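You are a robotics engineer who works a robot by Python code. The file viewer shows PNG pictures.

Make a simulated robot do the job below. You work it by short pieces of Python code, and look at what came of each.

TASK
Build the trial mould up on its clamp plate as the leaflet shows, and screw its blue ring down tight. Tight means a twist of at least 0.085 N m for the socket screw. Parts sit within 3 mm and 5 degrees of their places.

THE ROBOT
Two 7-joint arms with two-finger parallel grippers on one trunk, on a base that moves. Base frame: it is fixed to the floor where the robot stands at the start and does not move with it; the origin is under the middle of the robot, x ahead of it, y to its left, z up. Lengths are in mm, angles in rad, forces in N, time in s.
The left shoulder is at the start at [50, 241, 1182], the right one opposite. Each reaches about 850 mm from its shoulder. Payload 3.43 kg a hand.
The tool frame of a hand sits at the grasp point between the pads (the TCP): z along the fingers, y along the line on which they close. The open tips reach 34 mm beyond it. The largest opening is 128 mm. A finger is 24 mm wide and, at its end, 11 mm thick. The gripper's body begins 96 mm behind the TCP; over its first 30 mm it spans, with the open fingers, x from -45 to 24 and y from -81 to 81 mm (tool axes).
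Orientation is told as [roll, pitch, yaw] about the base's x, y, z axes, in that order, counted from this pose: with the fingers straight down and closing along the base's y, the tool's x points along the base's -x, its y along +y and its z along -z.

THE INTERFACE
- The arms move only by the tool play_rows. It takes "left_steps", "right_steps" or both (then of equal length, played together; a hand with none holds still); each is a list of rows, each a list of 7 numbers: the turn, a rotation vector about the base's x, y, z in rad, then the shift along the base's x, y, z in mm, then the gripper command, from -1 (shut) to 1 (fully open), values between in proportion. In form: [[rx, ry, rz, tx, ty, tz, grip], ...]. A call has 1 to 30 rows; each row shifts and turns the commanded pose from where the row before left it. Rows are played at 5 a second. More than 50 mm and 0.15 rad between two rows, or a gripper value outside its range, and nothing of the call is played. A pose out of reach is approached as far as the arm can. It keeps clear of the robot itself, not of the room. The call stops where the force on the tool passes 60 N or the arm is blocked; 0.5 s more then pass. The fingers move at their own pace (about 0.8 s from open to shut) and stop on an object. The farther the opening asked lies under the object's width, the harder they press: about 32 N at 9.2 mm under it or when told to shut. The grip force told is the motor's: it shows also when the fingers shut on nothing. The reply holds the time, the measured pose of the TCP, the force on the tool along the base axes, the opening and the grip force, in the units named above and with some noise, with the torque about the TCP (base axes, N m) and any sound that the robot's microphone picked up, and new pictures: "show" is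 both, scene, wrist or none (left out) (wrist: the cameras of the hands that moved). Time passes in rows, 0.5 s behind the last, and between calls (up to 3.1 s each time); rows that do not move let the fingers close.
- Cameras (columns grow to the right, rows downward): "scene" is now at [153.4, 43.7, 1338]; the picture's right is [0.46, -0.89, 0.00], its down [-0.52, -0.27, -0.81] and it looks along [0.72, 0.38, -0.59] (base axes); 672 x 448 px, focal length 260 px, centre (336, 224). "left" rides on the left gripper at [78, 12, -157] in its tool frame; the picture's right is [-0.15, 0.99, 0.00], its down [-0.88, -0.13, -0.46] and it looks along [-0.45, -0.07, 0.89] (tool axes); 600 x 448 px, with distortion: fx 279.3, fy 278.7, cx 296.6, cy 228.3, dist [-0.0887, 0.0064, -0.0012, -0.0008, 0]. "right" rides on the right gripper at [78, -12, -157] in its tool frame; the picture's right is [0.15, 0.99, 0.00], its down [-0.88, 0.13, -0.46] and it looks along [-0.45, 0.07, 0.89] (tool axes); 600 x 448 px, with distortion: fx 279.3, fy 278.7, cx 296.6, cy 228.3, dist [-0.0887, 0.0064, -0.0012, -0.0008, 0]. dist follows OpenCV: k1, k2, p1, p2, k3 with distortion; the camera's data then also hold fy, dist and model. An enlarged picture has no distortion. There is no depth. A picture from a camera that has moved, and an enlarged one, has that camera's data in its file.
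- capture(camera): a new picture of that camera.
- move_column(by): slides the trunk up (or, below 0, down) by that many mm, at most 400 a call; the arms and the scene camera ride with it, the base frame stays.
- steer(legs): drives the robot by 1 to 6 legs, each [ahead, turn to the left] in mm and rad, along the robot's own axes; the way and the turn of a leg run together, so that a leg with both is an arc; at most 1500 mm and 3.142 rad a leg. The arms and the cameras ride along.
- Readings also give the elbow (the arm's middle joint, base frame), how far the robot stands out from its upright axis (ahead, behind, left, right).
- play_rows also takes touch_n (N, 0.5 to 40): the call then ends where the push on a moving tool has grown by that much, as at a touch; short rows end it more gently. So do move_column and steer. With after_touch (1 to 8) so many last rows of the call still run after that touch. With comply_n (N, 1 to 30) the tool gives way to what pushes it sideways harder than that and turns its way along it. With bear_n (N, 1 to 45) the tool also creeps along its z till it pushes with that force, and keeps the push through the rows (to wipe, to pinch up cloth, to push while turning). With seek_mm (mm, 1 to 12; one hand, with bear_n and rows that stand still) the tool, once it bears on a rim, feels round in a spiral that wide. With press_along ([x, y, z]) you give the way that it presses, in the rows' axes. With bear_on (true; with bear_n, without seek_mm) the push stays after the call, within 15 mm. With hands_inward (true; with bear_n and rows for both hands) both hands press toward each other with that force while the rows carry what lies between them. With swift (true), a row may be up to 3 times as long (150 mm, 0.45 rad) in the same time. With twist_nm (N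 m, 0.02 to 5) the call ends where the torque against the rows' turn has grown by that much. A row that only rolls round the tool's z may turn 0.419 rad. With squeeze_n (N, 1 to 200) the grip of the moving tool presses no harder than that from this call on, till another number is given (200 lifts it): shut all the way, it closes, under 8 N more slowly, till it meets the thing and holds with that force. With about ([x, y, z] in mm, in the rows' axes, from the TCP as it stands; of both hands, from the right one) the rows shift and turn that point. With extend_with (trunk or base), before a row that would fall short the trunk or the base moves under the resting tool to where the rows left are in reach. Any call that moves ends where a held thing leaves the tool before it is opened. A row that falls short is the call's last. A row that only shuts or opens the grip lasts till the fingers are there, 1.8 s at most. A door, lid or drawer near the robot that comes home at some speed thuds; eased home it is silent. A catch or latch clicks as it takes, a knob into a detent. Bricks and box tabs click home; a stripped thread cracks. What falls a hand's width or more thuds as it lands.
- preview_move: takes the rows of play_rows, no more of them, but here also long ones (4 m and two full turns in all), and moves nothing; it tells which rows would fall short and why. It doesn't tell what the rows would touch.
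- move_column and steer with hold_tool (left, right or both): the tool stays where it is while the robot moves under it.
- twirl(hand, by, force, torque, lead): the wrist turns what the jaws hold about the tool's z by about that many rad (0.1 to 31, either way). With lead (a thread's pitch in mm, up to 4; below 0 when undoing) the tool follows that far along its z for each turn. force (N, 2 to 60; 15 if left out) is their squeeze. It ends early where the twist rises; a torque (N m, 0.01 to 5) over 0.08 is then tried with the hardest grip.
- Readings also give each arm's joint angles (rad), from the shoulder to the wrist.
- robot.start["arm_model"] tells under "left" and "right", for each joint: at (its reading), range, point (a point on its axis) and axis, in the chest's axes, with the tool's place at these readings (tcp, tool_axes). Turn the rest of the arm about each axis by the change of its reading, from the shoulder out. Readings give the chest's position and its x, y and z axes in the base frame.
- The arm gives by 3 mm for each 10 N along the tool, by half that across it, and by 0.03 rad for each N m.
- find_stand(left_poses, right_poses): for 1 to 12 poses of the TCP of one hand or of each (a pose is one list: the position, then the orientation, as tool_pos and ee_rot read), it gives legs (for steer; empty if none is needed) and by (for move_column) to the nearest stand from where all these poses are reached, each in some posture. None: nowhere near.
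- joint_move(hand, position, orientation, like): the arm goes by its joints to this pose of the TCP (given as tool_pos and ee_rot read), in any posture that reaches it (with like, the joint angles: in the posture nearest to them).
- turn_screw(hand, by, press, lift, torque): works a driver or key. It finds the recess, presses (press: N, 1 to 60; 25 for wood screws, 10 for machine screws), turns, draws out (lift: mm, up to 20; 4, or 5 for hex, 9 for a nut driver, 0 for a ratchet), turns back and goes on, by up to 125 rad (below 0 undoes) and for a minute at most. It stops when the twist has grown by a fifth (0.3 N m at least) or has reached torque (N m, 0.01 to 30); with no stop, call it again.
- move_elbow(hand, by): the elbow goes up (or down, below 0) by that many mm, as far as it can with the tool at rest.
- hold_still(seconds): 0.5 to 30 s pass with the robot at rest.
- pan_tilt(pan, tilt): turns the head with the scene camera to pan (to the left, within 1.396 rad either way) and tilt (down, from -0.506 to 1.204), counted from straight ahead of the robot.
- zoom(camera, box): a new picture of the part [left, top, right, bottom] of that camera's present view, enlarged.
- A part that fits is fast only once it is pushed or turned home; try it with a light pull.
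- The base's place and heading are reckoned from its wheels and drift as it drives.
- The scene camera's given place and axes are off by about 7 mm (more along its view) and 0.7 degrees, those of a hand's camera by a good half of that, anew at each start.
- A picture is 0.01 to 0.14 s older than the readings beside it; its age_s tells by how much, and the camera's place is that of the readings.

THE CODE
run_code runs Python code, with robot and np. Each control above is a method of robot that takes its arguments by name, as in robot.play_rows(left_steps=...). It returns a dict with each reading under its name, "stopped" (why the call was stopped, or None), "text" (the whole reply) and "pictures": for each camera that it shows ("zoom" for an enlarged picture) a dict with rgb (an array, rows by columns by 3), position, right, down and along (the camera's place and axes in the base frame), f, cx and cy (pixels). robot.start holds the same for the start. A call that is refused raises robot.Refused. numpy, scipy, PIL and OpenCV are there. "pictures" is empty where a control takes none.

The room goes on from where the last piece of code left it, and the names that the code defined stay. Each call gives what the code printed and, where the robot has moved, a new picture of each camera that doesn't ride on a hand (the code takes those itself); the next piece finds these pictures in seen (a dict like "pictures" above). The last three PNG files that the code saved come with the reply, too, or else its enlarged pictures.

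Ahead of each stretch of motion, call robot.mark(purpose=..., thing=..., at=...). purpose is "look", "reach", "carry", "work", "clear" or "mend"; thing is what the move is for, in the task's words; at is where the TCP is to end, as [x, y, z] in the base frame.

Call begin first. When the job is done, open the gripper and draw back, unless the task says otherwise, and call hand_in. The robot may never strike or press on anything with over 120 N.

Request:
begin()

```text
The code runs in /workdir/runs/start0.
t: 0.0
left_tool_pos: [274.6, 251.7, 1221.5]
left_ee_rot: [0.001, -0.002, 0.001]
left_wrist_force: [-0.3, -0.1, 0.1]
left_ft_torque: [0.0, -0.02, 0.03]
left_grip_width: 128.0
left_finger_force: 0.1
left_joint angles: [0.014, 2.328, 0.695, 2.032, -0.586, 1.693, -2.334]
left_elbow: [63.6, 456.5, 1405.7]
right_tool_pos: [305.4, -8.0, 1213.7]
right_ee_rot: [-0.001, 0.0, -0.001]
right_wrist_force: [0.3, -0.2, 0.1]
right_ft_torque: [-0.05, 0.01, -0.02]
right_grip_width: 128.2
right_finger_force: 0.0
right_joint angles: [1.984, 0.169, -1.107, 1.679, -1.056, 2.009, -1.415]
right_elbow: [327.9, -276.9, 1313.6]
trunk travel left (down, up): [-353.0, 48.0]
robot x, y, heading: [-1.7, 0.0, 0.004]
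stands out: [392.0, 280.0, 531.0, 337.0]
chest position: [0.2, -0.4, 1181.3]
chest axes: [[1.0, 0.0, 0.0], [0.0, 1.0, 0.0], [0.0, 0.0, 1.0]]
head pan, tilt: [0.482, 0.628]
at 0 s; pictures: scene
```

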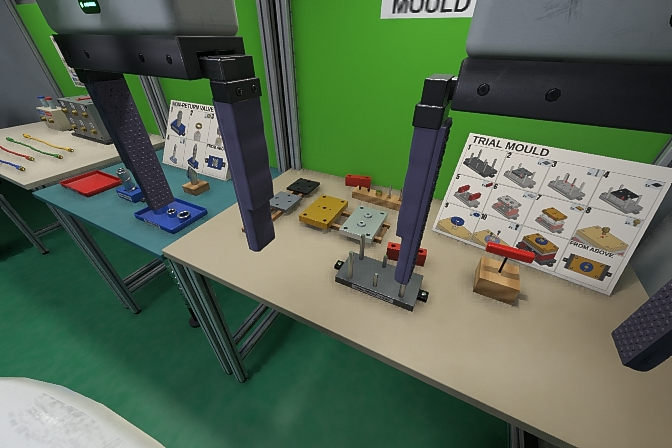

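```python
from PIL import Image
import json
print(robot.start.keys())
print(robot.start['arm_model'])
def save(p,name):
    Image.fromarray(np.asarray(p['rgb']).astype(np.uint8)).save(name)
def info(p):
    return {k:(np.round(v,4).tolist() if not isinstance(v,str) else v) for k,v in p.items() if k!='rgb'}
z=robot.zoom(camera='scene',box=[425,120,672,300]); print(z['text']); p=z['pictures']['zoom']; print(info(p), p['rgb'].shape); save(p,'a.png')
z=robot.zoom(camera='scene',box=[260,165,440,325]); p=z['pictures']['zoom']; print(info(p), p['rgb'].shape); save(p,'b.png')
```

```text
dict_keys(['stopped', 'text', 't', 'left_tool_pos', 'left_ee_rot', 'left_wrist_force', 'left_ft_torque', 'left_grip_width', 'left_finger_force', 'left_joint angles', 'left_elbow', 'right_tool_pos', 'right_ee_rot', 'right_wrist_force', 'right_ft_torque', 'right_grip_width', 'right_finger_force', 'right_joint angles', 'right_elbow', 'trunk travel left (down, up)', 'robot x, y, heading', 'stands out', 'chest position', 'chest axes', 'head pan, tilt', 'pictures', 'arm_model'])
{'left': {'at': [0.01379, 2.32792, 0.69516, 2.03087, -0.58643, 1.69227, -2.3342], 'range': [[-1.15192, 2.96706], [-0.40143, 2.56563], [-2.56563, 2.56563], [0.03491, 2.51327], [-2.86234, 2.86234], [-2.00713, 2.00713], [-3.00197, 3.00197]], 'point': [[50.0, 176.7, 0.0], [50.0, 241.1, 0.0], [49.1, 308.7, 63.9], [62.3, 457.7, 222.4], [134.8, 398.0, 250.6], [274.8, 251.7, 275.5], [274.8, 251.7, 220.5]], 'axis': [[0.0, -1.0, 0.0], [0.9999, 0.0, 0.0138], [0.0094, -0.7268, -0.6867], [0.6482, 0.5274, -0.5493], [-0.6865, 0.7169, -0.1217], [0.7223, 0.6916, 0.0], [-0.0003, 0.0003, 1.0]], 'slides': [False, False, False, False, False, False, False], 'tcp': [274.9, 251.6, 39.5], 'tool_axes': [[-1.0, -0.0003, -0.0003], [-0.0003, 1.0, -0.0003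], [0.0003, -0.0003, -1.0]]}, 'right': {'at': [1.98514, 0.1693, -1.10636, 1.67918, -1.05645, 2.00957, -1.41581], 'range': [[-1.15192, 2.96706], [-0.40143, 2.56563], [-2.56563, 2.56563], [0.03491, 2.51327], [-2.86234, 2.86234], [-2.00713, 2.00713], [-3.00197, 3.00197]], 'point': [[50.0, -176.8, 0.0], [50.0, -241.2, 0.0], [133.9, -256.8, 36.9], [328.9, -275.7, 132.4], [333.3, -191.3, 182.1], [304.8, -8.9, 268.8], [304.8, -8.9, 213.8]], 'axis': [[0.0, -1.0, 0.0], [0.4026, 0.0, -0.9154], [0.9023, -0.1684, 0.3968], [-0.429, -0.4416, 0.788], [-0.1398, 0.8943, 0.425], [-0.988, -0.1544, -0.0001], [0.0001, 0.0002, -1.0]], 'slides': [False, False, False, False, False, False, False], 'tcp': [304.8, -8.8, 32.8], 'tool_axes': [[-1.0, 0.0, -0.0001], [0.0, 1.0, 0.0002], [0.0001, 0.0002, -1.0]]}}
2.49 times; it has an f, cx and cy of its own
{'position': [153.4, 43.7, 1338.0], 'right': [0.4635, -0.8861, 0.0], 'down': [-0.5205, -0.2723, -0.8093], 'along': [0.7171, 0.3751, -0.5874], 'f': 646.5, 'cx': -164.3, 'cy': 258.8, 'age_s': 0.026} (448, 672, 3)
{'position': [153.4, 43.7, 1338.0], 'right': [0.4635, -0.8861, 0.0], 'down': [-0.5205, -0.2723, -0.8093], 'along': [0.7171, 0.3751, -0.5874], 'f': 727.4, 'cx': 296.8, 'cy': 165.2, 'age_s': 0.026} (448, 672, 3)
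at 0 s; pictures: a.png, b.png
```

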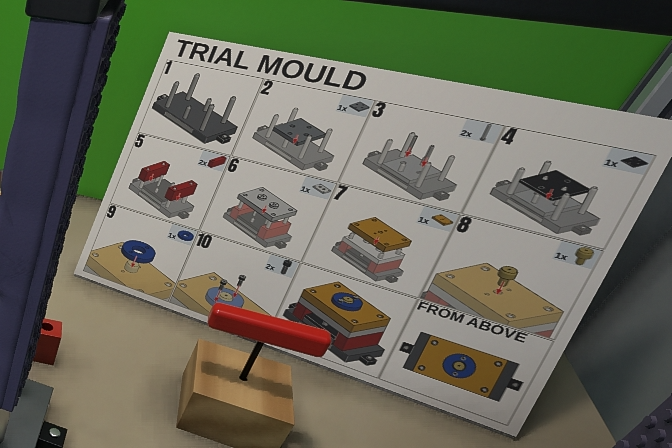

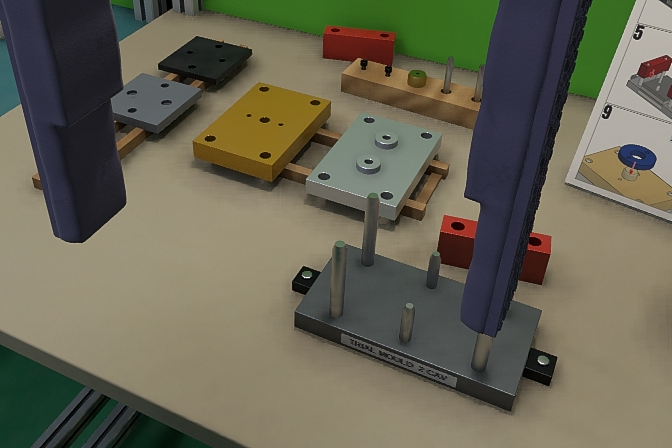

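```python
def zoom(cam,box,name=None):
    z=robot.zoom(camera=cam,box=box); p=z['pictures']['zoom']
    if name: save(p,name)
    return p
zoom('scene',[455,138,555,204],'a.png')
zoom('scene',[540,155,660,235],'b.png')
zoom('scene',[432,172,532,252],'c.png')
```

```text
at 0 s; pictures: a.png, b.png, c.png
```

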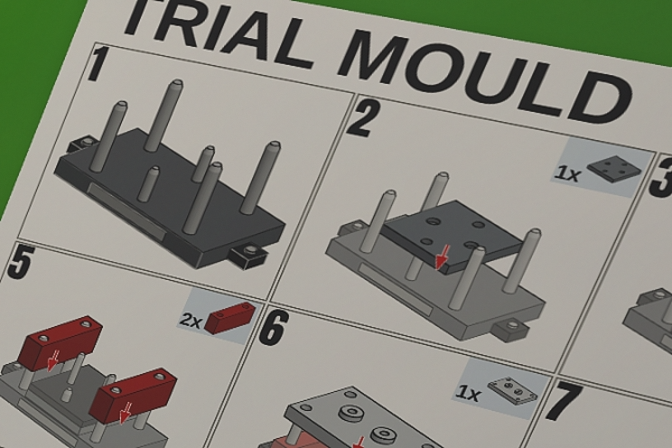

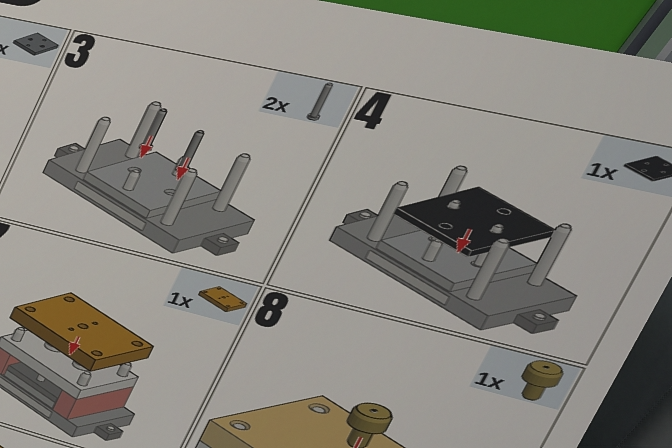

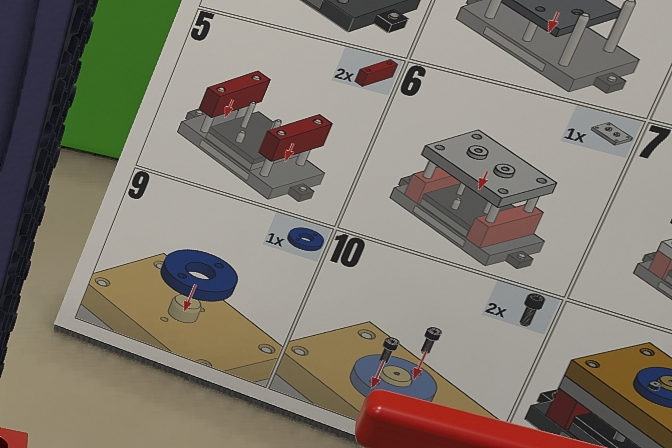

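```python
zoom('scene',[510,195,640,295],'a.png')
for c,n in (('left','b.png'),('right','c.png')):
    r=robot.capture(camera=c); p=r['pictures'][c]; print(info(p)); save(p,n)
```

```text
{'position': [197.4, 263.5, 1377.4], 'right': [0.1456, 0.9894, -0.0007], 'down': [0.881, -0.1294, 0.455], 'along': [0.45, -0.0669, -0.8905], 'f': 279.3, 'cx': 296.6, 'cy': 228.3, 'fy': 278.7, 'dist': [-0.0887, 0.0064, -0.0012, -0.0008, 0.0], 'model': 'radial', 'age_s': 0.037}
{'position': [226.2, -21.2, 1371.1], 'right': [-0.1459, 0.9893, 0.0005], 'down': [0.8803, 0.1296, 0.4563], 'along': [0.4514, 0.067, -0.8898], 'f': 279.3, 'cx': 296.6, 'cy': 228.3, 'fy': 278.7, 'dist': [-0.0887, 0.0064, -0.0012, -0.0008, 0.0], 'model': 'radial', 'age_s': 0.025}
at 0 s; pictures: a.png, b.png, c.png
```

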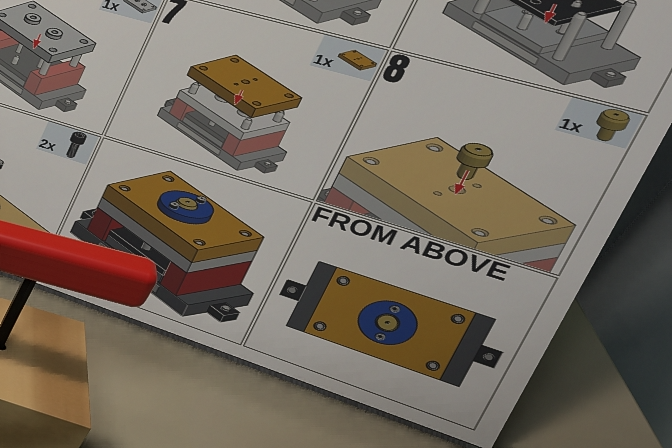

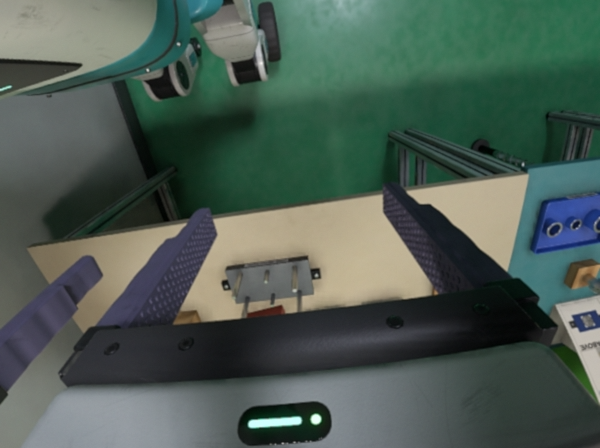

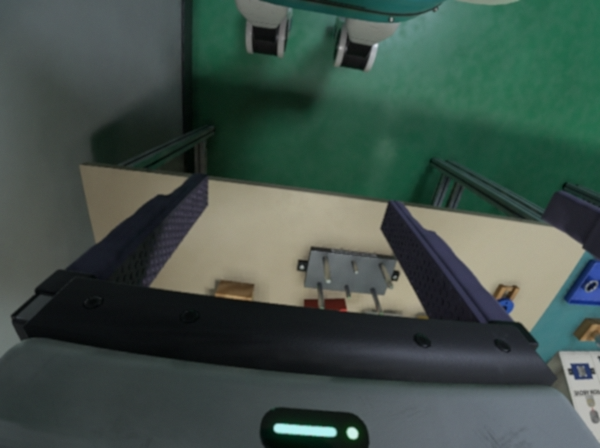

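```python
import cv2
from scipy.spatial.transform import Rotation as Rot
def ray(p,u,v):
    if p.get('dist') is not None:
        K=np.array([[p['f'],0,p['cx']],[0,p.get('fy',p['f']),p['cy']],[0,0,1.]])
        x,y=cv2.undistortPoints(np.array([[[u,v]]],float),K,np.array(p['dist'],float))[0,0]
    else:
        x=(u-p['cx'])/p['f']; y=(v-p['cy'])/p.get('fy',p['f'])
    d=np.array(p['right'])*x+np.array(p['down'])*y+np.array(p['along'])
    return np.array(p['position'],float), d/np.linalg.norm(d)
def atz(p,u,v,z):
    o,d=ray(p,u,v); return o+d*(z-o[2])/d[2]
def proj(p,P):
    P=np.atleast_2d(np.array(P,float))-np.array(p['position'])
    x=P@np.array(p['right']);y=P@np.array(p['down']);z=P@np.array(p['along'])
    x=x/z;y=y/z
    if p.get('dist') is not None:
        k1,k2,p1,p2,k3=p['dist']; r2=x*x+y*y; k=1+k1*r2+k2*r2*r2+k3*r2**3
        x,y=x*k+2*p1*x*y+p2*(r2+2*x*x), y*k+p1*(r2+2*y*y)+2*p2*x*y
    return np.stack([x*p['f']+p['cx'],y*p.get('fy',p['f'])+p['cy']],1)
def tri(*obs):
    A=np.zeros((3,3));b=np.zeros(3);rs=[]
    for p,u,v in obs:
        o,d=ray(p,u,v);M=np.eye(3)-np.outer(d,d);A+=M;b+=M@o;rs.append((o,M))
    X=np.linalg.solve(A,b)
    return X,[float(np.linalg.norm(M@(X-o))) for o,M in rs]
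S0=zoom('scene',[325,228,437,318],'a.png')
L0=zoom('left',[215,240,330,325],'b.png')
R0=zoom('right',[290,235,405,320],'c.png')
print(info(S0),info(L0),info(R0))
```

```text
{'position': [153.4, 43.7, 1338.0], 'right': [0.4635, -0.8861, 0.0], 'down': [-0.5205, -0.2723, -0.8093], 'along': [0.7171, 0.3751, -0.5874], 'f': 1293.1, 'cx': 112.0, 'cy': -19.9, 'age_s': 0.026} {'position': [197.4, 263.5, 1377.4], 'right': [0.1456, 0.9894, -0.0007], 'down': [0.881, -0.1294, 0.455], 'along': [0.45, -0.0669, -0.8905], 'f': 1431.7, 'cx': 426.2, 'cy': -60.1, 'age_s': 0.037} {'position': [226.2, -21.2, 1371.1], 'right': [-0.1459, 0.9893, 0.0005], 'down': [0.8803, 0.1296, 0.4563], 'along': [0.4514, 0.067, -0.8898], 'f': 1421.2, 'cx': 33.6, 'cy': -34.0, 'age_s': 0.025}
at 0 s; pictures: a.png, b.png, c.png
```

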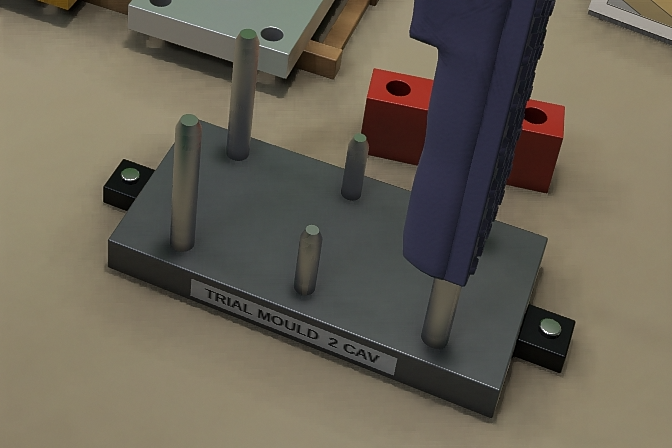

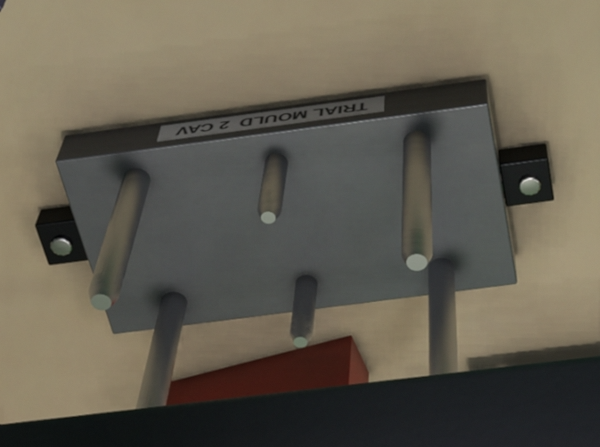

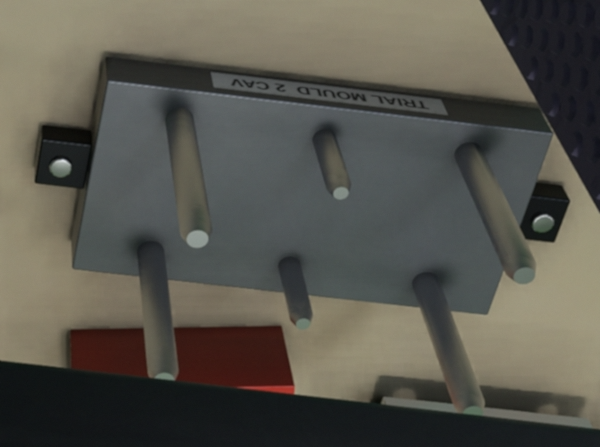

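```python
pts={
'pilFL':[(S0,189,121),(L0,416,262),(R0,525,275)],
'pilFR':[(L0,101,302),(R0,197,239)],
'shF':[(S0,312,230),(L0,268,217),(R0,341,192)],
'shB':[(S0,359,138),(L0,301,342),(R0,303,323)],
'boltL':[(S0,130,174),(L0,529,186),(R0,543,223)],
'boltR':[(S0,550,327),(L0,61,246),(R0,60,167)],
'cFL':[(S0,109,239),(L0,488,105),(R0,551,133)],
'cFR':[(S0,499,389),(L0,57,161),(R0,107,81)],
'cBR':[(S0,547,238),(L0,113,333),(R0,74,268)],
'cBL':[(L0,516,283),(R0,488,313)],
'cFRb':[(S0,494,417),(L0,65,136),(R0,106,57)],
'cFLb':[(S0,109,267),(L0,485,79)],
'pilBL':[(S0,246,35),(R0,473,411)],
}
for k,o in pts.items():
    X,e=tri(*o); print(k,X.round(1),np.round(e,1))
    if len(o)==3:
        print('    LR',tri(*o[1:])[0].round(1))
```

```text
pilFL [539.2 208.4 958.1] [0.8 2.  2.8]
    LR [539.1 208.6 957.5]
pilFR [543.9  86.5 953.4] [2.6 2.6]
shF [541.3 148.  917.2] [1.2 2.3 3.5]
    LR [541.8 147.8 915.5]
shB [608.4 148.9 916.3] [1.  2.2 3.1]
    LR [609.2 148.6 914.9]
boltL [570.6 252.  878.5] [1.  2.1 3.1]
    LR [570.9 252.2 877.3]
boltR [576.5  43.3 873.1] [1.8 2.6 4. ]
    LR [577.8  42.2 870.5]
cFL [524.5 239.8 881.4] [1.3 2.6 3.9]
    LR [524.8 240.1 879.7]
cFR [528.7  55.3 877.8] [2.  2.4 4.3]
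    LR [529.8  54.2 874.7]
cBR [623.7  56.5 879.2] [1.3 2.5 3.4]
    LR [624.8  55.7 877.4]
cBL [618.9 240.6 882.1] [2.6 2.6]
cFRb [527.6  54.9 860.7] [1.6 2.6 4.2]
    LR [528.2  54.3 858.2]
cFLb [526.3 240.  862.6] [0.5 0.5]
pilBL [600.2 206.3 962.9] [1.4 1.4]
at 0 s; pictures: none, as the robot has not moved
```

```python
S1=zoom('scene',[238,170,350,245],'a.png')
S2=zoom('scene',[325,168,425,243],'b.png')
R1=zoom('right',[460,265,560,340],'c.png')
```

```text
at 0 s; pictures: a.png, b.png, c.png
```

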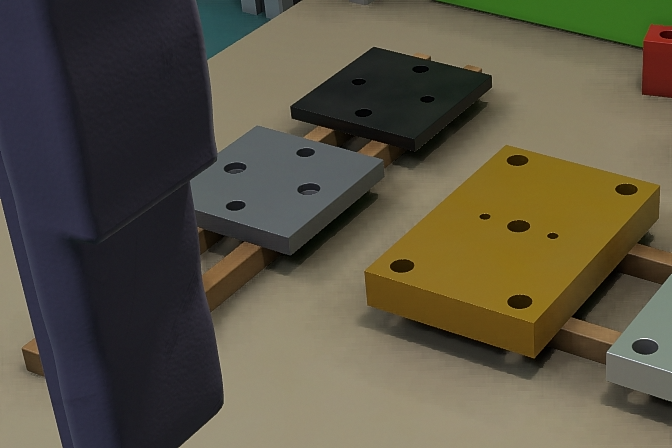

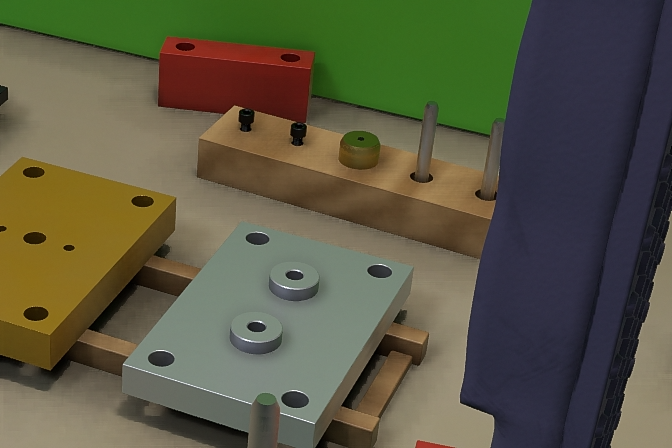

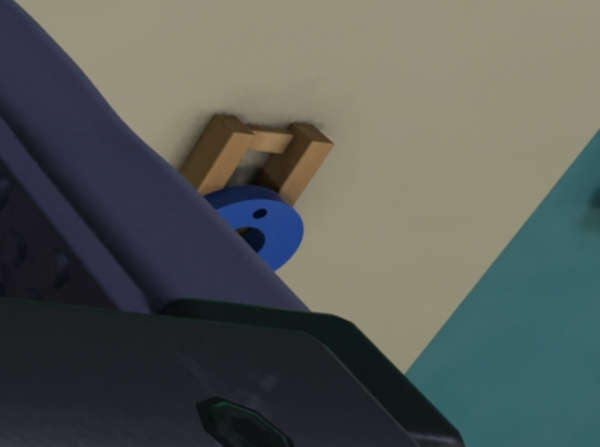

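```python
def show(p,l,z,name):
    P=np.array([atz(p,u,v,z) for u,v in l]); print(name); print(P.round(1)); 
    if len(P)>1: print(' d',np.linalg.norm(P-np.roll(P,-1,0),axis=1).round(1),'c',P.mean(0).round(1))
    return P
show(S1,[(257,126),(383,159),(289,237)],885,'grey corners')
show(S1,[(305,152),(308,189),(235,205),(235,168)],885,'grey holes')
show(S1,[(373,47),(492,74),(415,137),(291,107)],885,'black corners')
show(S1,[(420,69),(427,99),(363,113),(358,82)],885,'black holes')
show(S1,[(506,145),(660,184),(534,322),(365,271)],897,'gold corners')
show(S1,[(517,160),(626,189),(519,301),(402,266)],897,'gold holes')
show(S2,[(245,222),(413,266),(317,425),(123,365)],893,'core corners')
show(S2,[(257,238),(379,271),(295,399),(161,358)],893,'core holes')
show(S2,[(167,38),(314,52),(309,67),(160,53)],900,'red far')
show(S0,[(374,69),(564,106),(562,135),(367,97)],900,'red near')
show(S2,[(246,113),(298,127),(360,140)],900,'screws, bush')
show(S2,[(422,177),(486,195)],888,'pins')
show(R1,[(240,243),(260,213)],885,'ring')
show(robot.start['pictures']['scene'],[(490,247),(532,257)],970,'key')
show(robot.start['pictures']['scene'],[(163,251),(553,446),(300,168)],860,'table')
```

```text
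grey corners
[[792.9 602.4 885. ]
 [795.  513.1 885. ]
 [701.6 511.3 885. ]]
 d [ 89.3  93.4 129. ] c [763.2 542.3 885. ]
grey holes
[[780.6 558.1 885. ]
 [747.2 531.8 885. ]
 [714.4 557.5 885. ]
 [746.8 582.9 885. ]]
 d [42.6 41.7 41.2 41.9] c [747.2 557.6 885. ]
black corners
[[914.8 600.8 885. ]
 [917.5 511.7 885. ]
 [825.6 510.8 885. ]
 [822.  598.7 885. ]]
 d [89.1 91.9 88.  92.7] c [870.  555.5 885. ]
black holes
[[902.2 556.2 885. ]
 [869.6 530.3 885. ]
 [836.1 555.1 885. ]
 [868.8 581.2 885. ]]
 d [41.6 41.7 41.7 41.7] c [869.2 555.7 885. ]
gold corners
[[824.1 447.  897. ]
 [825.8 349.9 897. ]
 [680.3 348.2 897. ]
 [679.1 445.7 897. ]]
 d [ 97.1 145.5  97.4 145. ] c [752.3 397.7 897. ]
gold holes
[[812.2 432.9 897. ]
 [812.4 364.2 897. ]
 [692.3 363.4 897. ]
 [691.6 431.5 897. ]]
 d [ 68.7 120.   68.1 120.6] c [752.1 398.  897. ]
core corners
[[824.4 307.8 893. ]
 [825.1 213.2 893. ]
 [679.8 209.9 893. ]
 [679.2 308.  893. ]]
 d [ 94.6 145.3  98.1 145.2] c [752.1 259.7 893. ]
core holes
[[812.5 295.7 893. ]
 [812.4 227.3 893. ]
 [692.8 225.8 893. ]
 [692.6 294.4 893. ]]
 d [ 68.4 119.6  68.6 119.9] c [752.6 260.8 893. ]
red far
[[ 999.2  439.   900. ]
 [1024.2  346.5  900. ]
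 [1002.6  341.4  900. ]
 [ 977.1  433.4  900. ]]
 d [95.9 22.2 95.4 22.8] c [1000.8  390.1  900. ]
red near
[[681.4 164.2 900. ]
 [698.1  69.2 900. ]
 [675.7  65.5 900. ]
 [658.3 160.2 900. ]]
 d [96.4 22.7 96.3 23.5] c [678.4 114.8 900. ]
screws, bush
[[927.6 352.2 900. ]
 [925.7 318.1 900. ]
 [927.7 280.3 900. ]]
 d [34.1 37.8 71.9] c [927.  316.8 900. ]
pins
[[924.  240.2 888. ]
 [921.4 201.8 888. ]]
 d [38.4 38.4] c [922.7 221.  888. ]
ring
[[621.5 554.6 885. ]
 [601.9 554.5 885. ]]
 d [19.6 19.6] c [611.7 554.6 885. ]
key
[[ 681.5  -53.6  970. ]
 [ 686.9 -131.2  970. ]]
 d [77.8 77.8] c [684.2 -92.4 970. ]
table
[[ 405.6  710.6  860. ]
 [ 399.9 -179.7  860. ]
 [1039.   687.9  860. ]]
 d [ 890.3 1077.6  633.7] c [614.8 406.3 860. ]
at 0 s; pictures: none, as the robot has not moved
```

```python
Lf=robot.capture(camera='left')['pictures']['left'];Rf=robot.capture(camera='right')['pictures']['right']
L2=zoom('left',[0,0,300,200],'a.png');R2=zoom('right',[220,0,540,240],'b.png')
S3=zoom('scene',[0,200,372,448],'c.png')
for poses in ([[747,557,885,0,0,0],[575,148,900,0,0,0]],[[869,557,885,0,0,0],[575,148,900,0,0,0]],[[927,352,920,0,0,0],[921,202,920,0,0,0],[575,148,1000,0,0,0]],[[1000,390,900,0,0,-1.3]]):
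    r=robot.find_stand(left_poses=poses); print(r['text'])
```

```text
legs: [[0.0, 0.785], [318.2, 0.0], [0.0, -0.785]]
by: 0.0
legs: [[0.0, 0.927], [375.0, 0.0], [0.0, -1.189]]
by: 0.0
legs: [[0.0, 1.03], [437.3, 0.0], [0.0, -2.601]]
by: -100.0
legs: [[0.0, 1.03], [437.3, 0.0], [0.0, -2.601]]
by: -100.0
at 0 s; pictures: scene, a.png, b.png, c.png
```

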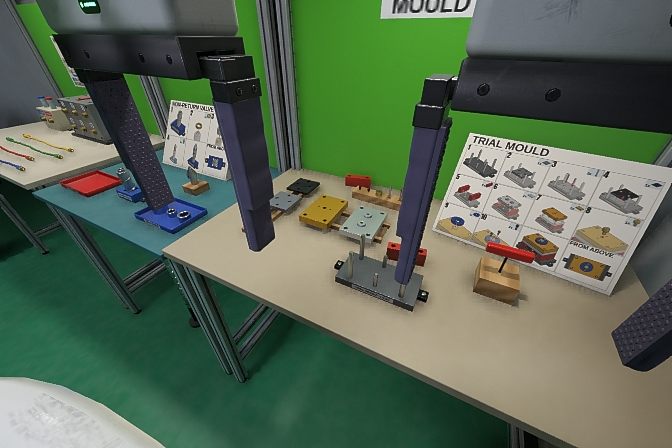

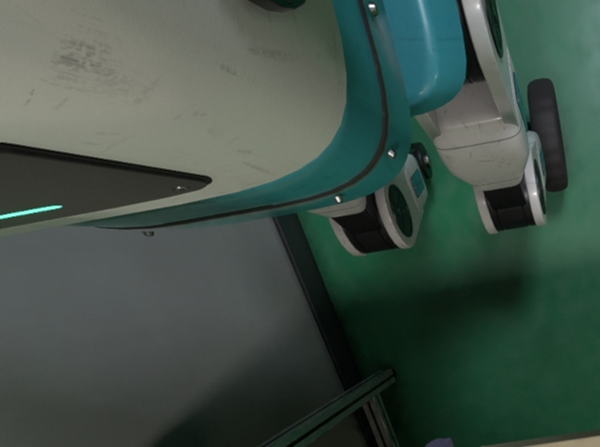

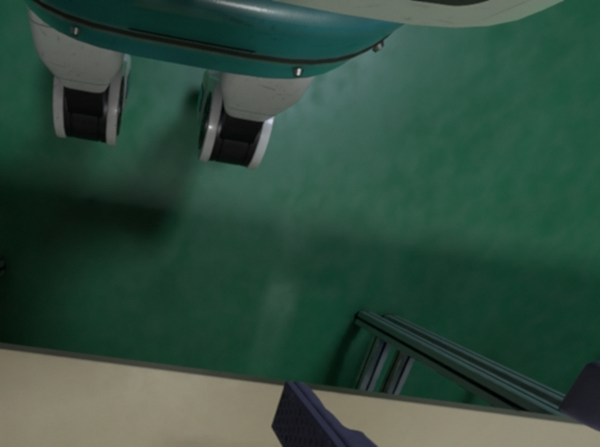

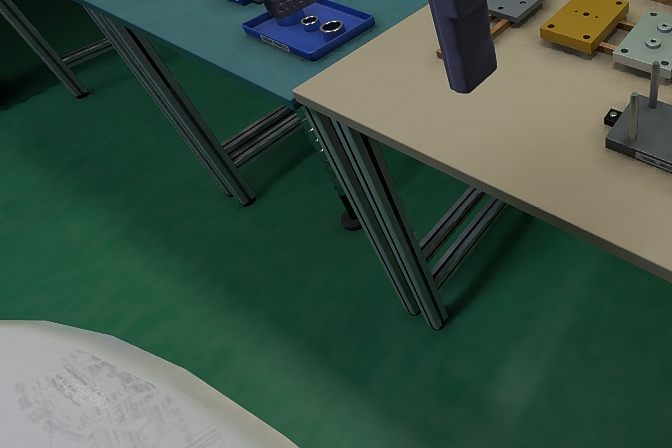

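```python
for o in ([(L2,339,198),(R2,298,72)],[(L2,391,154),(R2,379,46)],[(L2,148,233),(R2,76,30)],[(L2,512,228),(R2,230,163)],[(L2,380,248),(R2,85,139)]):
    X,e=tri(*o);print(X.round(0),np.round(e,1))
print('wheel',atz(L2,560,190,100).round(0),atz(L2,545,80,100).round(0))
print('leg',atz(S3,440,328,0).round(0))
print('table corners',atz(Rf,80,165,860).round(0),atz(Lf,27,246,860).round(0),atz(Lf,528,175,860).round(0))
print('wall',atz(Rf,192,20,0).round(0),atz(Rf,192,120,0).round(0))
AM=robot.start['arm_model']
R_DOWN=np.diag([-1.,1,-1])
def fk(hand,q,allp=False):
    m=AM[hand];R=np.eye(3);t=np.zeros(3);P=[];A=[]
    for i in range(7):
        a=np.array(m['axis'][i]);a=a/np.linalg.norm(a);p=np.array(m['point'][i])
        P.append(R@p+t);A.append(R@a)
        Ri=Rot.from_rotvec(a*(q[i]-m['at'][i])).as_matrix()
        t=t+R@(p-Ri@p);R=R@Ri
    X=R@np.array(m['tcp'])+t;Rt=R@np.array(m['tool_axes']).T
    return (X,Rt,np.array(P),np.array(A)) if allp else (X,Rt)
def Rof(rpy): return Rot.from_euler('xyz',rpy).as_matrix()@R_DOWN
def rpyof(R): return Rot.from_matrix(R@R_DOWN.T).as_euler('xyz')
for q in ([0,0,0,0.035,0,0,0],[0,0,0,1.57,0,0,0]):
    X,R,P,A=fk('left',q,True);print(X.round(0));print(P.round(0));print(A.round(2))
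print([a for a in dir(robot) if not a.startswith('_')])
r=robot.capture(camera='scene');print(r.keys(),r['text'])
```

```text
[138.  79. 984.] [5.2 5.2]
[117. 127. 988.] [5.6 5.6]
[138. -75. 985.] [5.4 5.4]
[155. 127. 501.] [5.1 5.1]
[ 152. -124.  459.] [3.3 3.3]
wheel [ 82. 198. 100.] [-126.  202.  100.]
leg [447. 696.   0.]
table corners [ 410. -420.  860.] [ 414. -416.  860.] [407. 706. 860.]
wall [  16. -493.    0.] [ 427. -487.    0.]
[  69.  241. -846.]
[[  50.  177.    0.]
 [  50.  241.    0.]
 [  50.  241.  -93.]
 [  70.  241. -310.]
 [  53.  241. -407.]
 [  60.  241. -611.]
 [  62.  241. -666.]]
[[ 0.   -1.    0.  ]
 [ 1.    0.    0.  ]
 [-0.    0.    1.  ]
 [ 0.   -1.    0.  ]
 [-0.04  0.    1.  ]
 [ 0.   -1.    0.  ]
 [-0.04  0.    1.  ]]
[ 606.  241. -330.]
[[  50.  177.    0.]
 [  50.  241.    0.]
 [  50.  241.  -93.]
 [  70.  241. -310.]
 [ 166.  241. -330.]
 [ 370.  241. -330.]
 [ 425.  241. -330.]]
[[ 0. -1.  0.]
 [ 1.  0.  0.]
 [-0.  0.  1.]
 [ 0. -1.  0.]
 [-1.  0.  0.]
 [ 0. -1.  0.]
 [-1. -0.  0.]]
['Refused', 'start']
dict_keys(['stopped', 'text', 'taken', 'pictures']) taken
at 0 s; pictures: none, as the robot has not moved
```

```python
for z in (900,860,800): print('hip',z,atz(L2,465,80,z).round(0),atz(L2,415,115,z).round(0),atz(L2,525,150,z-200).round(0))
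print('wall',atz(S2,0,27,860).round(0),atz(S2,500,135,860).round(0))
sc0=robot.start['pictures']['scene']
print('leaflet foot',atz(sc0,432,231,860).round(0),atz(sc0,610,296,860).round(0))
print('keyblock',atz(sc0,473,290,860).round(0),atz(sc0,515,305,860).round(0))
from scipy.optimize import least_squares
def chest_of(stand,z=1181.3):
    return np.array([stand[0],stand[1],z]),Rot.from_euler('z',stand[2]).as_matrix()
def ik(hand,X,R,stand,q0=None,z=1181.3,w=0.02):
    c,Rc=chest_of(stand,z);Xl=Rc.T@(np.array(X,float)-c);Rl=Rc.T@R
    rg=np.array(AM[hand]['range']);mid=rg.mean(1);half=(rg[:,1]-rg[:,0])/2
    if q0 is None:q0=np.array(AM[hand]['at'])
    def f(q):
        x,r=fk(hand,q)
        return np.r_[(x-Xl)/100,Rot.from_matrix(r@Rl.T).as_rotvec()*3,w*((q-mid)/half)**3]
    s=least_squares(f,np.clip(q0,rg[:,0]+1e-3,rg[:,1]-1e-3),bounds=(rg[:,0],rg[:,1]),max_nfev=60)
    return s.x,np.linalg.norm(s.fun[:3])*100,np.linalg.norm(s.fun[3:6])/3
T={'grey':([747,557,912],0),'black':([869,556,912],0),'pin':([921,202,945],0),'redfar':([1000,390,915],0.26),'rednear':([678,115,915],0.17),'gold':([752,398,912],0),'screw':([927,352,930],0),'ring':([621,555,912],0),'clamp':([575,148,915],0),'clampH':([575,148,1100],0),'clamp-90':([575,148,960],-1.57),'clamp+90':([575,148,960],1.57),'key':([700,-100,980],0),'keyH':([700,-100,1050],0)}
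for st in ([215,230,-0.6],[215,250,-0.8],[225,200,-0.45]):
    print(st)
    for k,(X,yw) in T.items():
        q,e,er=ik('left',X,Rof([0,0,yw]),st,q0=np.array([1.2,0.9,1.0,1.3,0.8,1.6,0]))
        q2,e2,er2=ik('left',X,Rof([0,0,yw]),st)
        print(f'{k:9s}',q.round(2),round(e,1),round(er,3),'|',q2.round(2),round(e2,1),round(er2,3))
```

```text
hip 900 [ 67. 176. 900.] [ 83. 128. 900.] [ 88. 194. 700.]
hip 860 [ 56. 168. 860.] [ 74. 116. 860.] [ 82. 189. 660.]
hip 800 [ 40. 157. 800.] [ 59.  99. 800.] [ 72. 183. 600.]
wall [1037.  590.  860.] [1046.  225.  860.]
leaflet foot [839.  75. 860.] [ 779. -330.  860.]
keyblock [653. -54. 860.] [ 651. -139.  860.]
[215, 230, -0.6]
grey      [1.85 0.15 1.86 1.89 1.4  1.18 1.77] 0.0 0.0 | [ 0.8   1.98 -1.18  1.89 -1.39  1.17 -2.61] 0.0 0.0
black     [1.7  0.28 1.81 1.34 1.38 1.33 2.15] 0.0 0.0 | [-0.19  1.71 -0.1   1.34 -1.37  1.32 -2.79] 0.0 0.0
pin       [ 1.57 -0.23  1.58  0.96  1.57  1.56  3.  ] 3.2 0.012 | [-1.15  2.57  0.62  1.02 -0.86  1.2  -2.41] 8.5 0.021
redfar    [1.54 0.24 1.64 0.73 1.57 1.47 3.  ] 15.6 0.052 | [-1.15  2.5   0.    0.78 -0.27  1.1  -2.76] 19.4 0.047
rednear   [ 2.14 -0.4   2.57  1.7   1.12  1.05  3.  ] 76.7 0.212 | [-1.15  2.57  0.93  1.83 -1.3   1.11 -1.3 ] 0.6 0.002
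gold      [ 2.08 -0.19  2.19  2.01  1.25  0.93  2.19] 0.0 0.0 | [-0.21  1.86 -0.1   2.01 -1.44  1.18 -2.11] 0.0 0.0
screw     [ 1.66 -0.03  1.78  1.13  1.4   1.42  2.67] 0.0 0.0 | [-1.04  2.27  0.49  1.13 -0.94  1.18 -2.6 ] 0.0 0.0
ring      [1.98 0.15 1.86 2.33 1.49 1.04 1.34] 0.0 0.0 | [ 0.99  2.32 -1.46  2.33 -1.5   1.07 -2.52] 0.0 0.0
clamp     [ 2.28 -0.4   2.57  2.16  1.29  1.02  2.44] 116.3 0.293 | [-1.1   2.57  0.95  2.2  -1.43  1.07 -1.08] 0.0 0.0
clampH    [ 2.78 -0.4   2.57  1.95  0.74  1.38  2.96] 114.4 0.278 | [-0.7   2.51  1.14  2.06 -0.91  1.4  -1.32] 0.0 0.0
clamp-90  [ 2.44 -0.4   2.57  2.17  1.14  1.06  0.98] 116.6 0.293 | [-1.    2.53  1.01  2.2  -1.3   1.15 -2.71] 0.0 0.0
clamp+90  [ 1.82  0.71 -1.78  2.2  -1.45  1.42  0.49] 0.0 0.0 | [-0.98  2.55  0.99  2.2  -1.28  1.12  0.42] 0.0 0.0
key       [ 2.02 -0.4   2.57  1.12  1.18  1.22  3.  ] 117.5 0.465 | [-1.15  2.57  1.16  1.69 -1.26  1.07 -1.53] 125.2 0.292
keyH      [ 2.16 -0.4   2.57  1.15  1.13  1.32  3.  ] 122.8 0.488 | [-1.15  2.57  1.3   1.63 -1.24  1.23 -1.54] 117.6 0.293
[215, 250, -0.8]
grey      [1.93 0.39 1.79 1.97 1.39 1.12 1.66] 0.0 0.0 | [ 1.05  2.25 -1.5   1.97 -1.39  1.13 -2.65] 0.0 0.0
black     [1.78 0.49 1.8  1.47 1.34 1.27 2.04] 0.0 0.0 | [-0.78  1.16  1.05  1.47 -1.89  1.76 -2.81] 0.0 0.0
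pin       [ 1.69 -0.11  1.77  1.18  1.39  1.45  2.9 ] 0.0 0.0 | [-1.01  2.31  0.52  1.18 -0.95  1.19 -2.32] 0.0 0.0
redfar    [1.57 0.43 1.71 0.8  1.47 1.47 2.99] 0.0 0.0 | [-1.09  2.13  0.29  0.8  -0.74  1.21 -2.63] 0.1 0.0
rednear   [ 2.24 -0.4   2.57  1.94  1.18  0.9   3.  ] 42.9 0.125 | [-0.97  2.41  0.7   1.97 -1.3   1.02 -1.21] 0.0 0.0
gold      [ 1.99 -0.07  2.    2.13  1.39  1.02  2.03] 0.0 0.0 | [ 0.59  1.98 -0.97  2.13 -1.44  1.12 -2.11] 0.0 0.0
screw     [1.7  0.11 1.78 1.33 1.38 1.38 2.54] 0.0 0.0 | [-0.69  1.98  0.23  1.33 -1.12  1.2  -2.49] 0.0 0.0
ring      [2.04 0.43 1.72 2.38 1.51 1.03 1.18] 0.0 0.0 | [ 0.44  2.57 -1.57  2.37 -1.17  0.49 -2.79] 4.5 0.006
clamp     [ 2.34 -0.4   2.57  2.29  1.33  0.91  2.52] 83.7 0.215 | [-0.96  2.43  0.77  2.32 -1.46  1.01 -0.96] 0.0 0.0
clampH    [ 1.91 -0.4   1.41  2.06  1.14  2.01  2.23] 171.4 0.336 | [-0.55  2.36  0.99  2.17 -0.89  1.41 -1.22] 0.0 0.0
clamp-90  [ 2.51 -0.4   2.57  2.3   1.14  0.95  1.09] 83.7 0.214 | [-0.86  2.38  0.85  2.32 -1.31  1.12 -2.6 ] 0.0 0.0
clamp+90  [ 1.79  0.92 -1.75  2.32 -1.48  1.48  0.61] 0.0 0.0 | [-0.84  2.39  0.82  2.32 -1.3   1.09  0.54] 0.0 0.0
key       [ 2.14 -0.4   2.57  1.43  1.21  1.08  3.  ] 87.4 0.388 | [-1.15  2.57  1.1   1.55 -1.22  1.18 -1.49] 73.7 0.18
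keyH      [ 2.28 -0.4   2.57  1.47  1.15  1.16  3.  ] 93.3 0.425 | [-1.15  2.57  1.27  1.48 -1.23  1.36 -1.49] 67.9 0.175
[225, 200, -0.45]
grey      [1.84 0.03 1.9  1.82 1.38 1.19 1.82] 0.0 0.0 | [-0.65  1.28  0.75  1.82 -1.78  1.7  -2.65] 0.0 0.0
black     [1.67 0.18 1.8  1.24 1.4  1.37 2.21] 0.0 0.0 | [-0.81  1.97  0.31  1.23 -1.1   1.18 -2.9 ] 0.0 0.0
pin       [ 1.58 -0.32  1.59  0.89  1.57  1.55  3.  ] 7.7 0.027 | [-1.15  2.57  0.77  1.16 -1.    1.16 -2.35] 33.3 0.081
redfar    [1.54 0.13 1.65 0.68 1.57 1.45 3.  ] 23.6 0.076 | [-1.15  2.57  0.18  0.84 -0.44  1.06 -2.71] 35.3 0.083
rednear   [ 2.08 -0.4   2.57  1.52  1.07  1.15  3.  ] 100.9 0.268 | [-1.15  2.57  0.98  1.89 -1.33  1.09 -1.36] 24.2 0.057
gold      [ 2.12 -0.25  2.31  1.94  1.17  0.89  2.25] 0.0 0.0 | [-0.6   2.02  0.25  1.94 -1.34  1.08 -2.19] 0.0 0.0
screw     [ 1.65 -0.11  1.78  1.    1.4   1.44  2.72] 0.0 0.0 | [-1.15  2.46  0.55  1.01 -0.85  1.19 -2.69] 0.1 0.0
ring      [2.   0.04 1.93 2.27 1.45 1.02 1.4 ] 0.0 0.0 | [ 0.91  2.15 -1.31  2.26 -1.49  1.11 -2.55] 0.0 0.0
clamp     [ 2.28 -0.4   2.57  2.17  1.32  1.06  2.26] 136.5 0.339 | [-1.15  2.57  1.04  2.21 -1.45  1.1  -1.18] 13.1 0.031
clampH    [ 1.87 -0.4   1.27  2.51  1.03  2.01  1.42] 237.6 0.423 | [-0.84  2.57  1.31  2.04 -0.96  1.46 -1.35] 0.1 0.0
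clamp-90  [ 2.44 -0.4   2.57  2.2   1.18  1.09  0.79] 136.9 0.338 | [-1.15  2.57  1.19  2.18 -1.36  1.25 -2.75] 2.5 0.006
clamp+90  [ 2.24 -0.4   2.57  2.51  1.86  1.07  3.  ] 153.2 0.451 | [-1.15  2.57  1.19  2.18 -1.36  1.25  0.39] 2.6 0.006
key       [ 1.93 -0.4   2.57  0.9   1.15  1.33  3.  ] 140.0 0.515 | [-1.15  2.57  1.19  1.8  -1.28  1.02 -1.56] 152.7 0.346
keyH      [ 2.07 -0.4   2.57  0.93  1.11  1.44  3.  ] 145.7 0.528 | [-1.15  2.57  1.34  1.75 -1.25  1.16 -1.57] 144.1 0.35
at 0 s; pictures: none, as the robot has not moved
```

```python
qn=np.array([1.8,0.7,-1.5,1.8,-1.3,1.6,-1.5])
def Rtilt(yaw,tilt): # fingers lean ahead (away from the camera side) by tilt
    return Rot.from_euler('z',yaw).as_matrix()@Rot.from_euler('y',-tilt).as_matrix()@R_DOWN
T2=dict((k,(X,Rof([0,0,y]))) for k,(X,y) in T.items())
T2['redfarT']=([985,386,912],Rtilt(0.26,0.3))
for st in ([210,230,-0.6],[210,250,-0.7],[210,200,-0.5],[210,220,-0.8]):
    print(st)
    for k,(X,R) in T2.items():
        q,e,er=ik('left',X,R,st,q0=qn)
        s=f'{k:9s} {q.round(2)} {e:.1f} {er:.3f}'
        if k in('key','keyH','clamp','clampH','rednear'):
            q2,e2,er2=ik('right',X,R,st); s+=f' | {q2.round(2)} {e2:.1f}'
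        print(s)
```

```text
[210, 230, -0.6]
grey      [ 0.79  1.97 -1.17  1.87 -1.39  1.18 -2.61] 0.0 0.000
black     [ 0.87  1.55 -0.96  1.32 -1.56  1.48 -2.78] 0.0 0.000
pin       [ 1.62  0.67 -1.7   0.88 -1.48  1.53 -2.34] 0.0 0.000
redfar    [ 1.51  0.66 -1.52  0.17 -1.59  1.52 -2.78] 1.3 0.003
rednear   [ 1.65  0.7  -1.76  1.81 -1.55  1.42 -1.27] 0.0 0.000 | [ 1.55 -0.39 -1.66  0.83 -1.53  1.5  -2.69] 0.0
gold      [ 0.79  1.56 -0.89  1.99 -1.62  1.48 -2.11] 0.0 0.000
screw     [ 1.58  1.05 -1.65  1.09 -1.54  1.52 -2.5 ] 0.0 0.000
ring      [ 0.98  2.3  -1.45  2.31 -1.5   1.07 -2.52] 0.0 0.000
clamp     [ 1.67  0.72 -1.79  2.19 -1.6   1.4  -1.08] 0.0 0.000 | [ 1.63 -0.2  -1.72  1.45 -1.5   1.42 -2.1 ] 0.0
clampH    [ 2.18  0.7  -1.72  2.05 -1.04  1.58 -1.22] 0.0 0.000 | [ 2.09 -0.2  -1.61  1.32 -1.04  1.56 -2.24] 0.0
clamp-90  [ 1.78  0.72 -1.74  2.19 -1.46  1.46 -2.67] 0.0 0.000
clamp+90  [ 1.81  0.72 -1.78  2.19 -1.45  1.43  0.47] 0.0 0.000
key       [ 1.68 -0.1  -1.7   0.65 -1.4   1.57 -1.81] 0.0 0.000 | [ 1.63 -0.12 -1.54  0.61 -1.56  1.63 -3.  ] 0.8
keyH      [ 1.8  -0.15 -1.7   0.53 -1.31  1.68 -1.87] 0.0 0.000 | [ 1.73 -0.13 -1.46  0.59 -1.57  1.74 -3.  ] 5.1
redfarT   [ 1.48  1.1  -1.58  1.15 -1.82  1.29 -2.18] 0.0 0.000
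[210, 250, -0.7]
grey      [ 0.93  2.09 -1.34  1.94 -1.39  1.15 -2.59] 0.0 0.000
black     [ 0.53  1.76 -0.86  1.41 -1.35  1.29 -2.76] 0.0 0.000
pin       [ 1.63  0.82 -1.7   1.   -1.49  1.53 -2.27] 0.0 0.000
redfar    [ 1.51  0.95 -1.58  0.56 -1.54  1.51 -2.58] 0.0 0.000
rednear   [ 1.64  0.79 -1.75  1.85 -1.56  1.43 -1.21] 0.0 0.000 | [ 1.49 -0.4  -1.57  0.86 -1.65  1.51 -2.75] 13.5
gold      [ 0.27  1.82 -0.55  2.05 -1.47  1.21 -2.08] 0.0 0.000
screw     [ 1.56  1.19 -1.6   1.2  -1.56  1.53 -2.43] 0.0 0.000
ring      [ 0.97  2.44 -1.52  2.37 -1.49  1.   -2.52] 0.0 0.000
clamp     [ 1.66  0.79 -1.78  2.22 -1.61  1.42 -1.02] 0.0 0.000 | [ 1.61 -0.26 -1.71  1.38 -1.5   1.44 -2.21] 0.0
clampH    [ 2.19  0.76 -1.72  2.08 -1.05  1.6  -1.15] 0.0 0.000 | [ 2.08 -0.26 -1.6   1.24 -1.05  1.58 -2.34] 0.0
clamp-90  [ 1.78  0.79 -1.74  2.22 -1.47  1.47 -2.6 ] 0.0 0.000
clamp+90  [ 1.81  0.79 -1.77  2.22 -1.46  1.44  0.53] 0.0 0.000
key       [ 1.69  0.02 -1.72  0.73 -1.38  1.56 -1.74] 0.0 0.000 | [ 1.63 -0.19 -1.55  0.62 -1.57  1.58 -3.  ] 18.8
keyH      [ 1.81 -0.03 -1.74  0.63 -1.29  1.66 -1.79] 0.0 0.000 | [ 1.73 -0.19 -1.47  0.61 -1.57  1.69 -3.  ] 23.3
redfarT   [ 1.43  1.25 -1.52  1.26 -1.84  1.31 -2.13] 0.0 0.000
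[210, 200, -0.5]
grey      [ 0.59  1.86 -0.93  1.78 -1.39  1.21 -2.67] 0.0 0.000
black     [ 1.35  1.4  -1.42  1.19 -1.58  1.5  -2.86] 0.0 0.000
pin       [ 1.61  0.54 -1.69  0.75 -1.48  1.53 -2.44] 0.0 0.000
redfar    [ 1.51  0.57 -1.55  0.13 -1.57  1.49 -2.82] 12.3 0.032
rednear   [ 1.65  0.64 -1.77  1.79 -1.54  1.41 -1.33] 0.0 0.000 | [ 1.56 -0.31 -1.68  0.95 -1.52  1.48 -2.56] 0.0
gold      [ 1.25  1.46 -1.34  1.91 -1.63  1.51 -2.19] 0.0 0.000
screw     [ 1.58  0.91 -1.66  0.97 -1.52  1.51 -2.59] 0.0 0.000
ring      [ 0.95  2.19 -1.37  2.23 -1.48  1.11 -2.58] 0.0 0.000
clamp     [ 1.68  0.68 -1.79  2.18 -1.59  1.4  -1.15] 0.0 0.000 | [ 1.64 -0.18 -1.73  1.49 -1.49  1.41 -1.98] 0.0
clampH    [ 2.18  0.67 -1.71  2.05 -1.04  1.57 -1.3 ] 0.0 0.000 | [ 2.1  -0.17 -1.62  1.37 -1.03  1.55 -2.13] 0.0
clamp-90  [ 1.77  0.69 -1.74  2.19 -1.46  1.45 -2.74] 0.0 0.000
clamp+90  [ 1.82  0.69 -1.78  2.19 -1.44  1.42  0.4 ] 0.0 0.000
key       [ 1.68 -0.15 -1.69  0.66 -1.4   1.57 -1.84] 0.0 0.000 | [ 1.69  0.05 -1.69  0.9  -1.4   1.56 -2.8 ] 0.0
keyH      [ 1.81 -0.2  -1.7   0.55 -1.3   1.68 -1.89] 0.0 0.000 | [ 1.82  0.02 -1.69  0.82 -1.31  1.66 -2.84] 0.0
redfarT   [ 1.5   0.97 -1.61  1.03 -1.78  1.27 -2.27] 0.0 0.000
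[210, 220, -0.8]
grey      [ 1.09  2.27 -1.54  1.89 -1.38  1.15 -2.75] 0.0 0.000
black     [ 0.98  1.91 -1.36  1.38 -1.31  1.27 -2.89] 0.0 0.000
pin       [ 1.63  1.1  -1.66  1.21 -1.53  1.54 -2.24] 0.0 0.000
redfar    [ 1.47  1.22 -1.53  0.73 -1.55  1.51 -2.58] 0.0 0.000
rednear   [ 1.59  1.05 -1.69  2.04 -1.61  1.47 -1.18] 0.0 0.000 | [ 1.48 -0.4  -1.57  1.03 -1.67  1.44 -2.68] 44.2
gold      [ 0.72  2.02 -1.11  2.1  -1.43  1.12 -2.21] 0.0 0.000
screw     [ 1.38  1.44 -1.4   1.3  -1.59  1.55 -2.48] 0.0 0.000
ring      [ 0.43  2.57 -1.63  2.28 -1.02  0.48 -3.  ] 4.0 0.005
clamp     [ 1.59  1.04 -1.72  2.4  -1.66  1.47 -0.98] 0.0 0.000 | [ 1.45 -0.4  -1.57  1.3  -1.69  1.56 -2.24] 8.2
clampH    [ 2.21  0.99 -1.68  2.25 -1.03  1.69 -1.07] 0.0 0.000 | [ 2.11 -0.4  -1.57  1.17 -1.03  1.55 -2.37] 8.3
clamp-90  [ 1.75  1.05 -1.71  2.4  -1.49  1.52 -2.56] 0.0 0.000
clamp+90  [ 1.77  1.04 -1.73  2.4  -1.49  1.51  0.57] 0.0 0.000
key       [ 1.75  0.34 -1.78  1.15 -1.36  1.51 -1.56] 0.0 0.000 | [ 1.63 -0.36 -1.55  0.54 -1.57  1.56 -3.  ] 26.0
keyH      [ 1.89  0.31 -1.81  1.09 -1.23  1.59 -1.6 ] 0.0 0.000 | [ 1.74 -0.36 -1.46  0.53 -1.57  1.66 -3.  ] 30.6
redfarT   [ 1.13  1.48 -1.23  1.35 -1.83  1.29 -2.18] 0.0 0.000
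at 0 s; pictures: none, as the robot has not moved
```

```python
S4=zoom('scene',[450,235,562,310],'a.png')
S5=zoom('scene',[345,178,408,220],'b.png')
S6=zoom('scene',[520,225,625,295],'c.png')
```

```text
at 0 s; pictures: a.png, b.png, c.png
```

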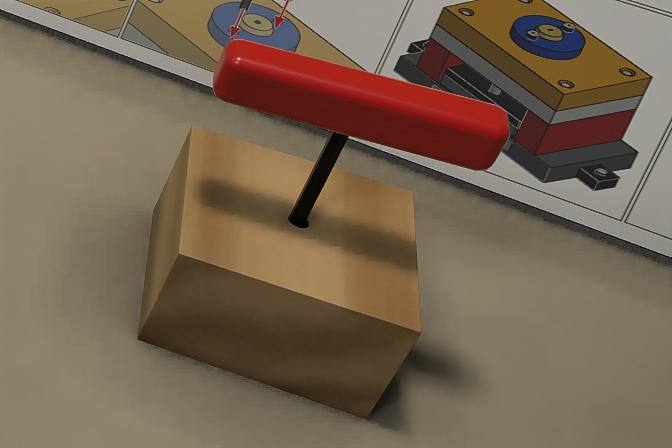

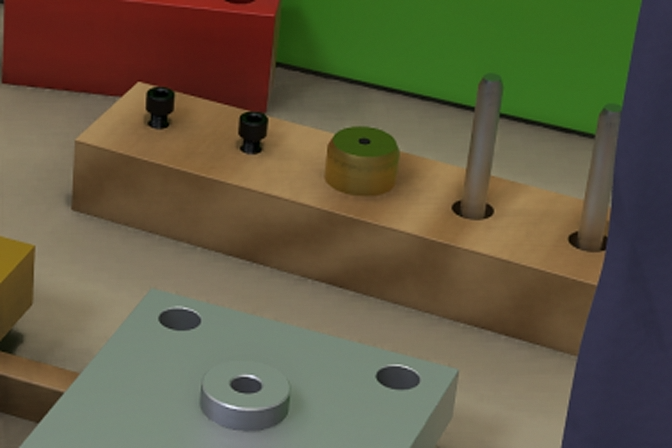

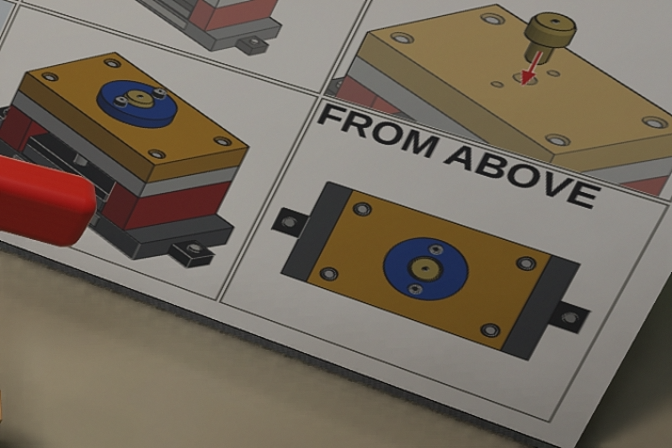

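```python
robot.mark(purpose='reach',thing='grey ejector plate',at=[747,557,912])
r=robot.steer(legs=[[0,0.842],[321,0],[0,-1.446]]); print(r['text']); ST=r
```

```text
t: 8.7
left_tool_pos: [211.3, 604.7, 1220.3]
left_ee_rot: [0.0, 0.001, 0.829]
left_wrist_force: [-0.3, 0.2, 0.5]
left_ft_torque: [0.01, -0.01, -0.01]
left_grip_width: 128.0
left_finger_force: 0.2
left_joint angles: [0.014, 2.328, 0.695, 2.032, -0.586, 1.693, -2.334]
left_elbow: [-83.5, 585.0, 1404.3]
right_tool_pos: [422.5, 452.6, 1214.8]
right_ee_rot: [0.001, 0.0, 0.829]
right_wrist_force: [-0.6, 0.4, -0.9]
right_ft_torque: [0.0, -0.01, 0.04]
right_grip_width: 128.2
right_finger_force: 0.1
right_joint angles: [1.984, 0.169, -1.107, 1.677, -1.058, 2.009, -1.415]
right_elbow: [636.9, 289.5, 1314.8]
trunk travel left (down, up): [-353.0, 48.0]
robot x, y, heading: [213.0, 237.5, 0.824]
stands out: [392.0, 280.0, 531.0, 336.0]
chest position: [211.4, 232.6, 1181.3]
chest axes: [[0.6759, 0.737, 0.0], [-0.737, 0.6759, 0.0], [0.0, 0.0, 1.0]]
head pan, tilt: [0.482, 0.628]
stops so far: 1
stopped in leg 2: the robot was blocked (the scanner: something stands in the base's way); the commanded pose is now the measured one
at 9 s; pictures: scene
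```

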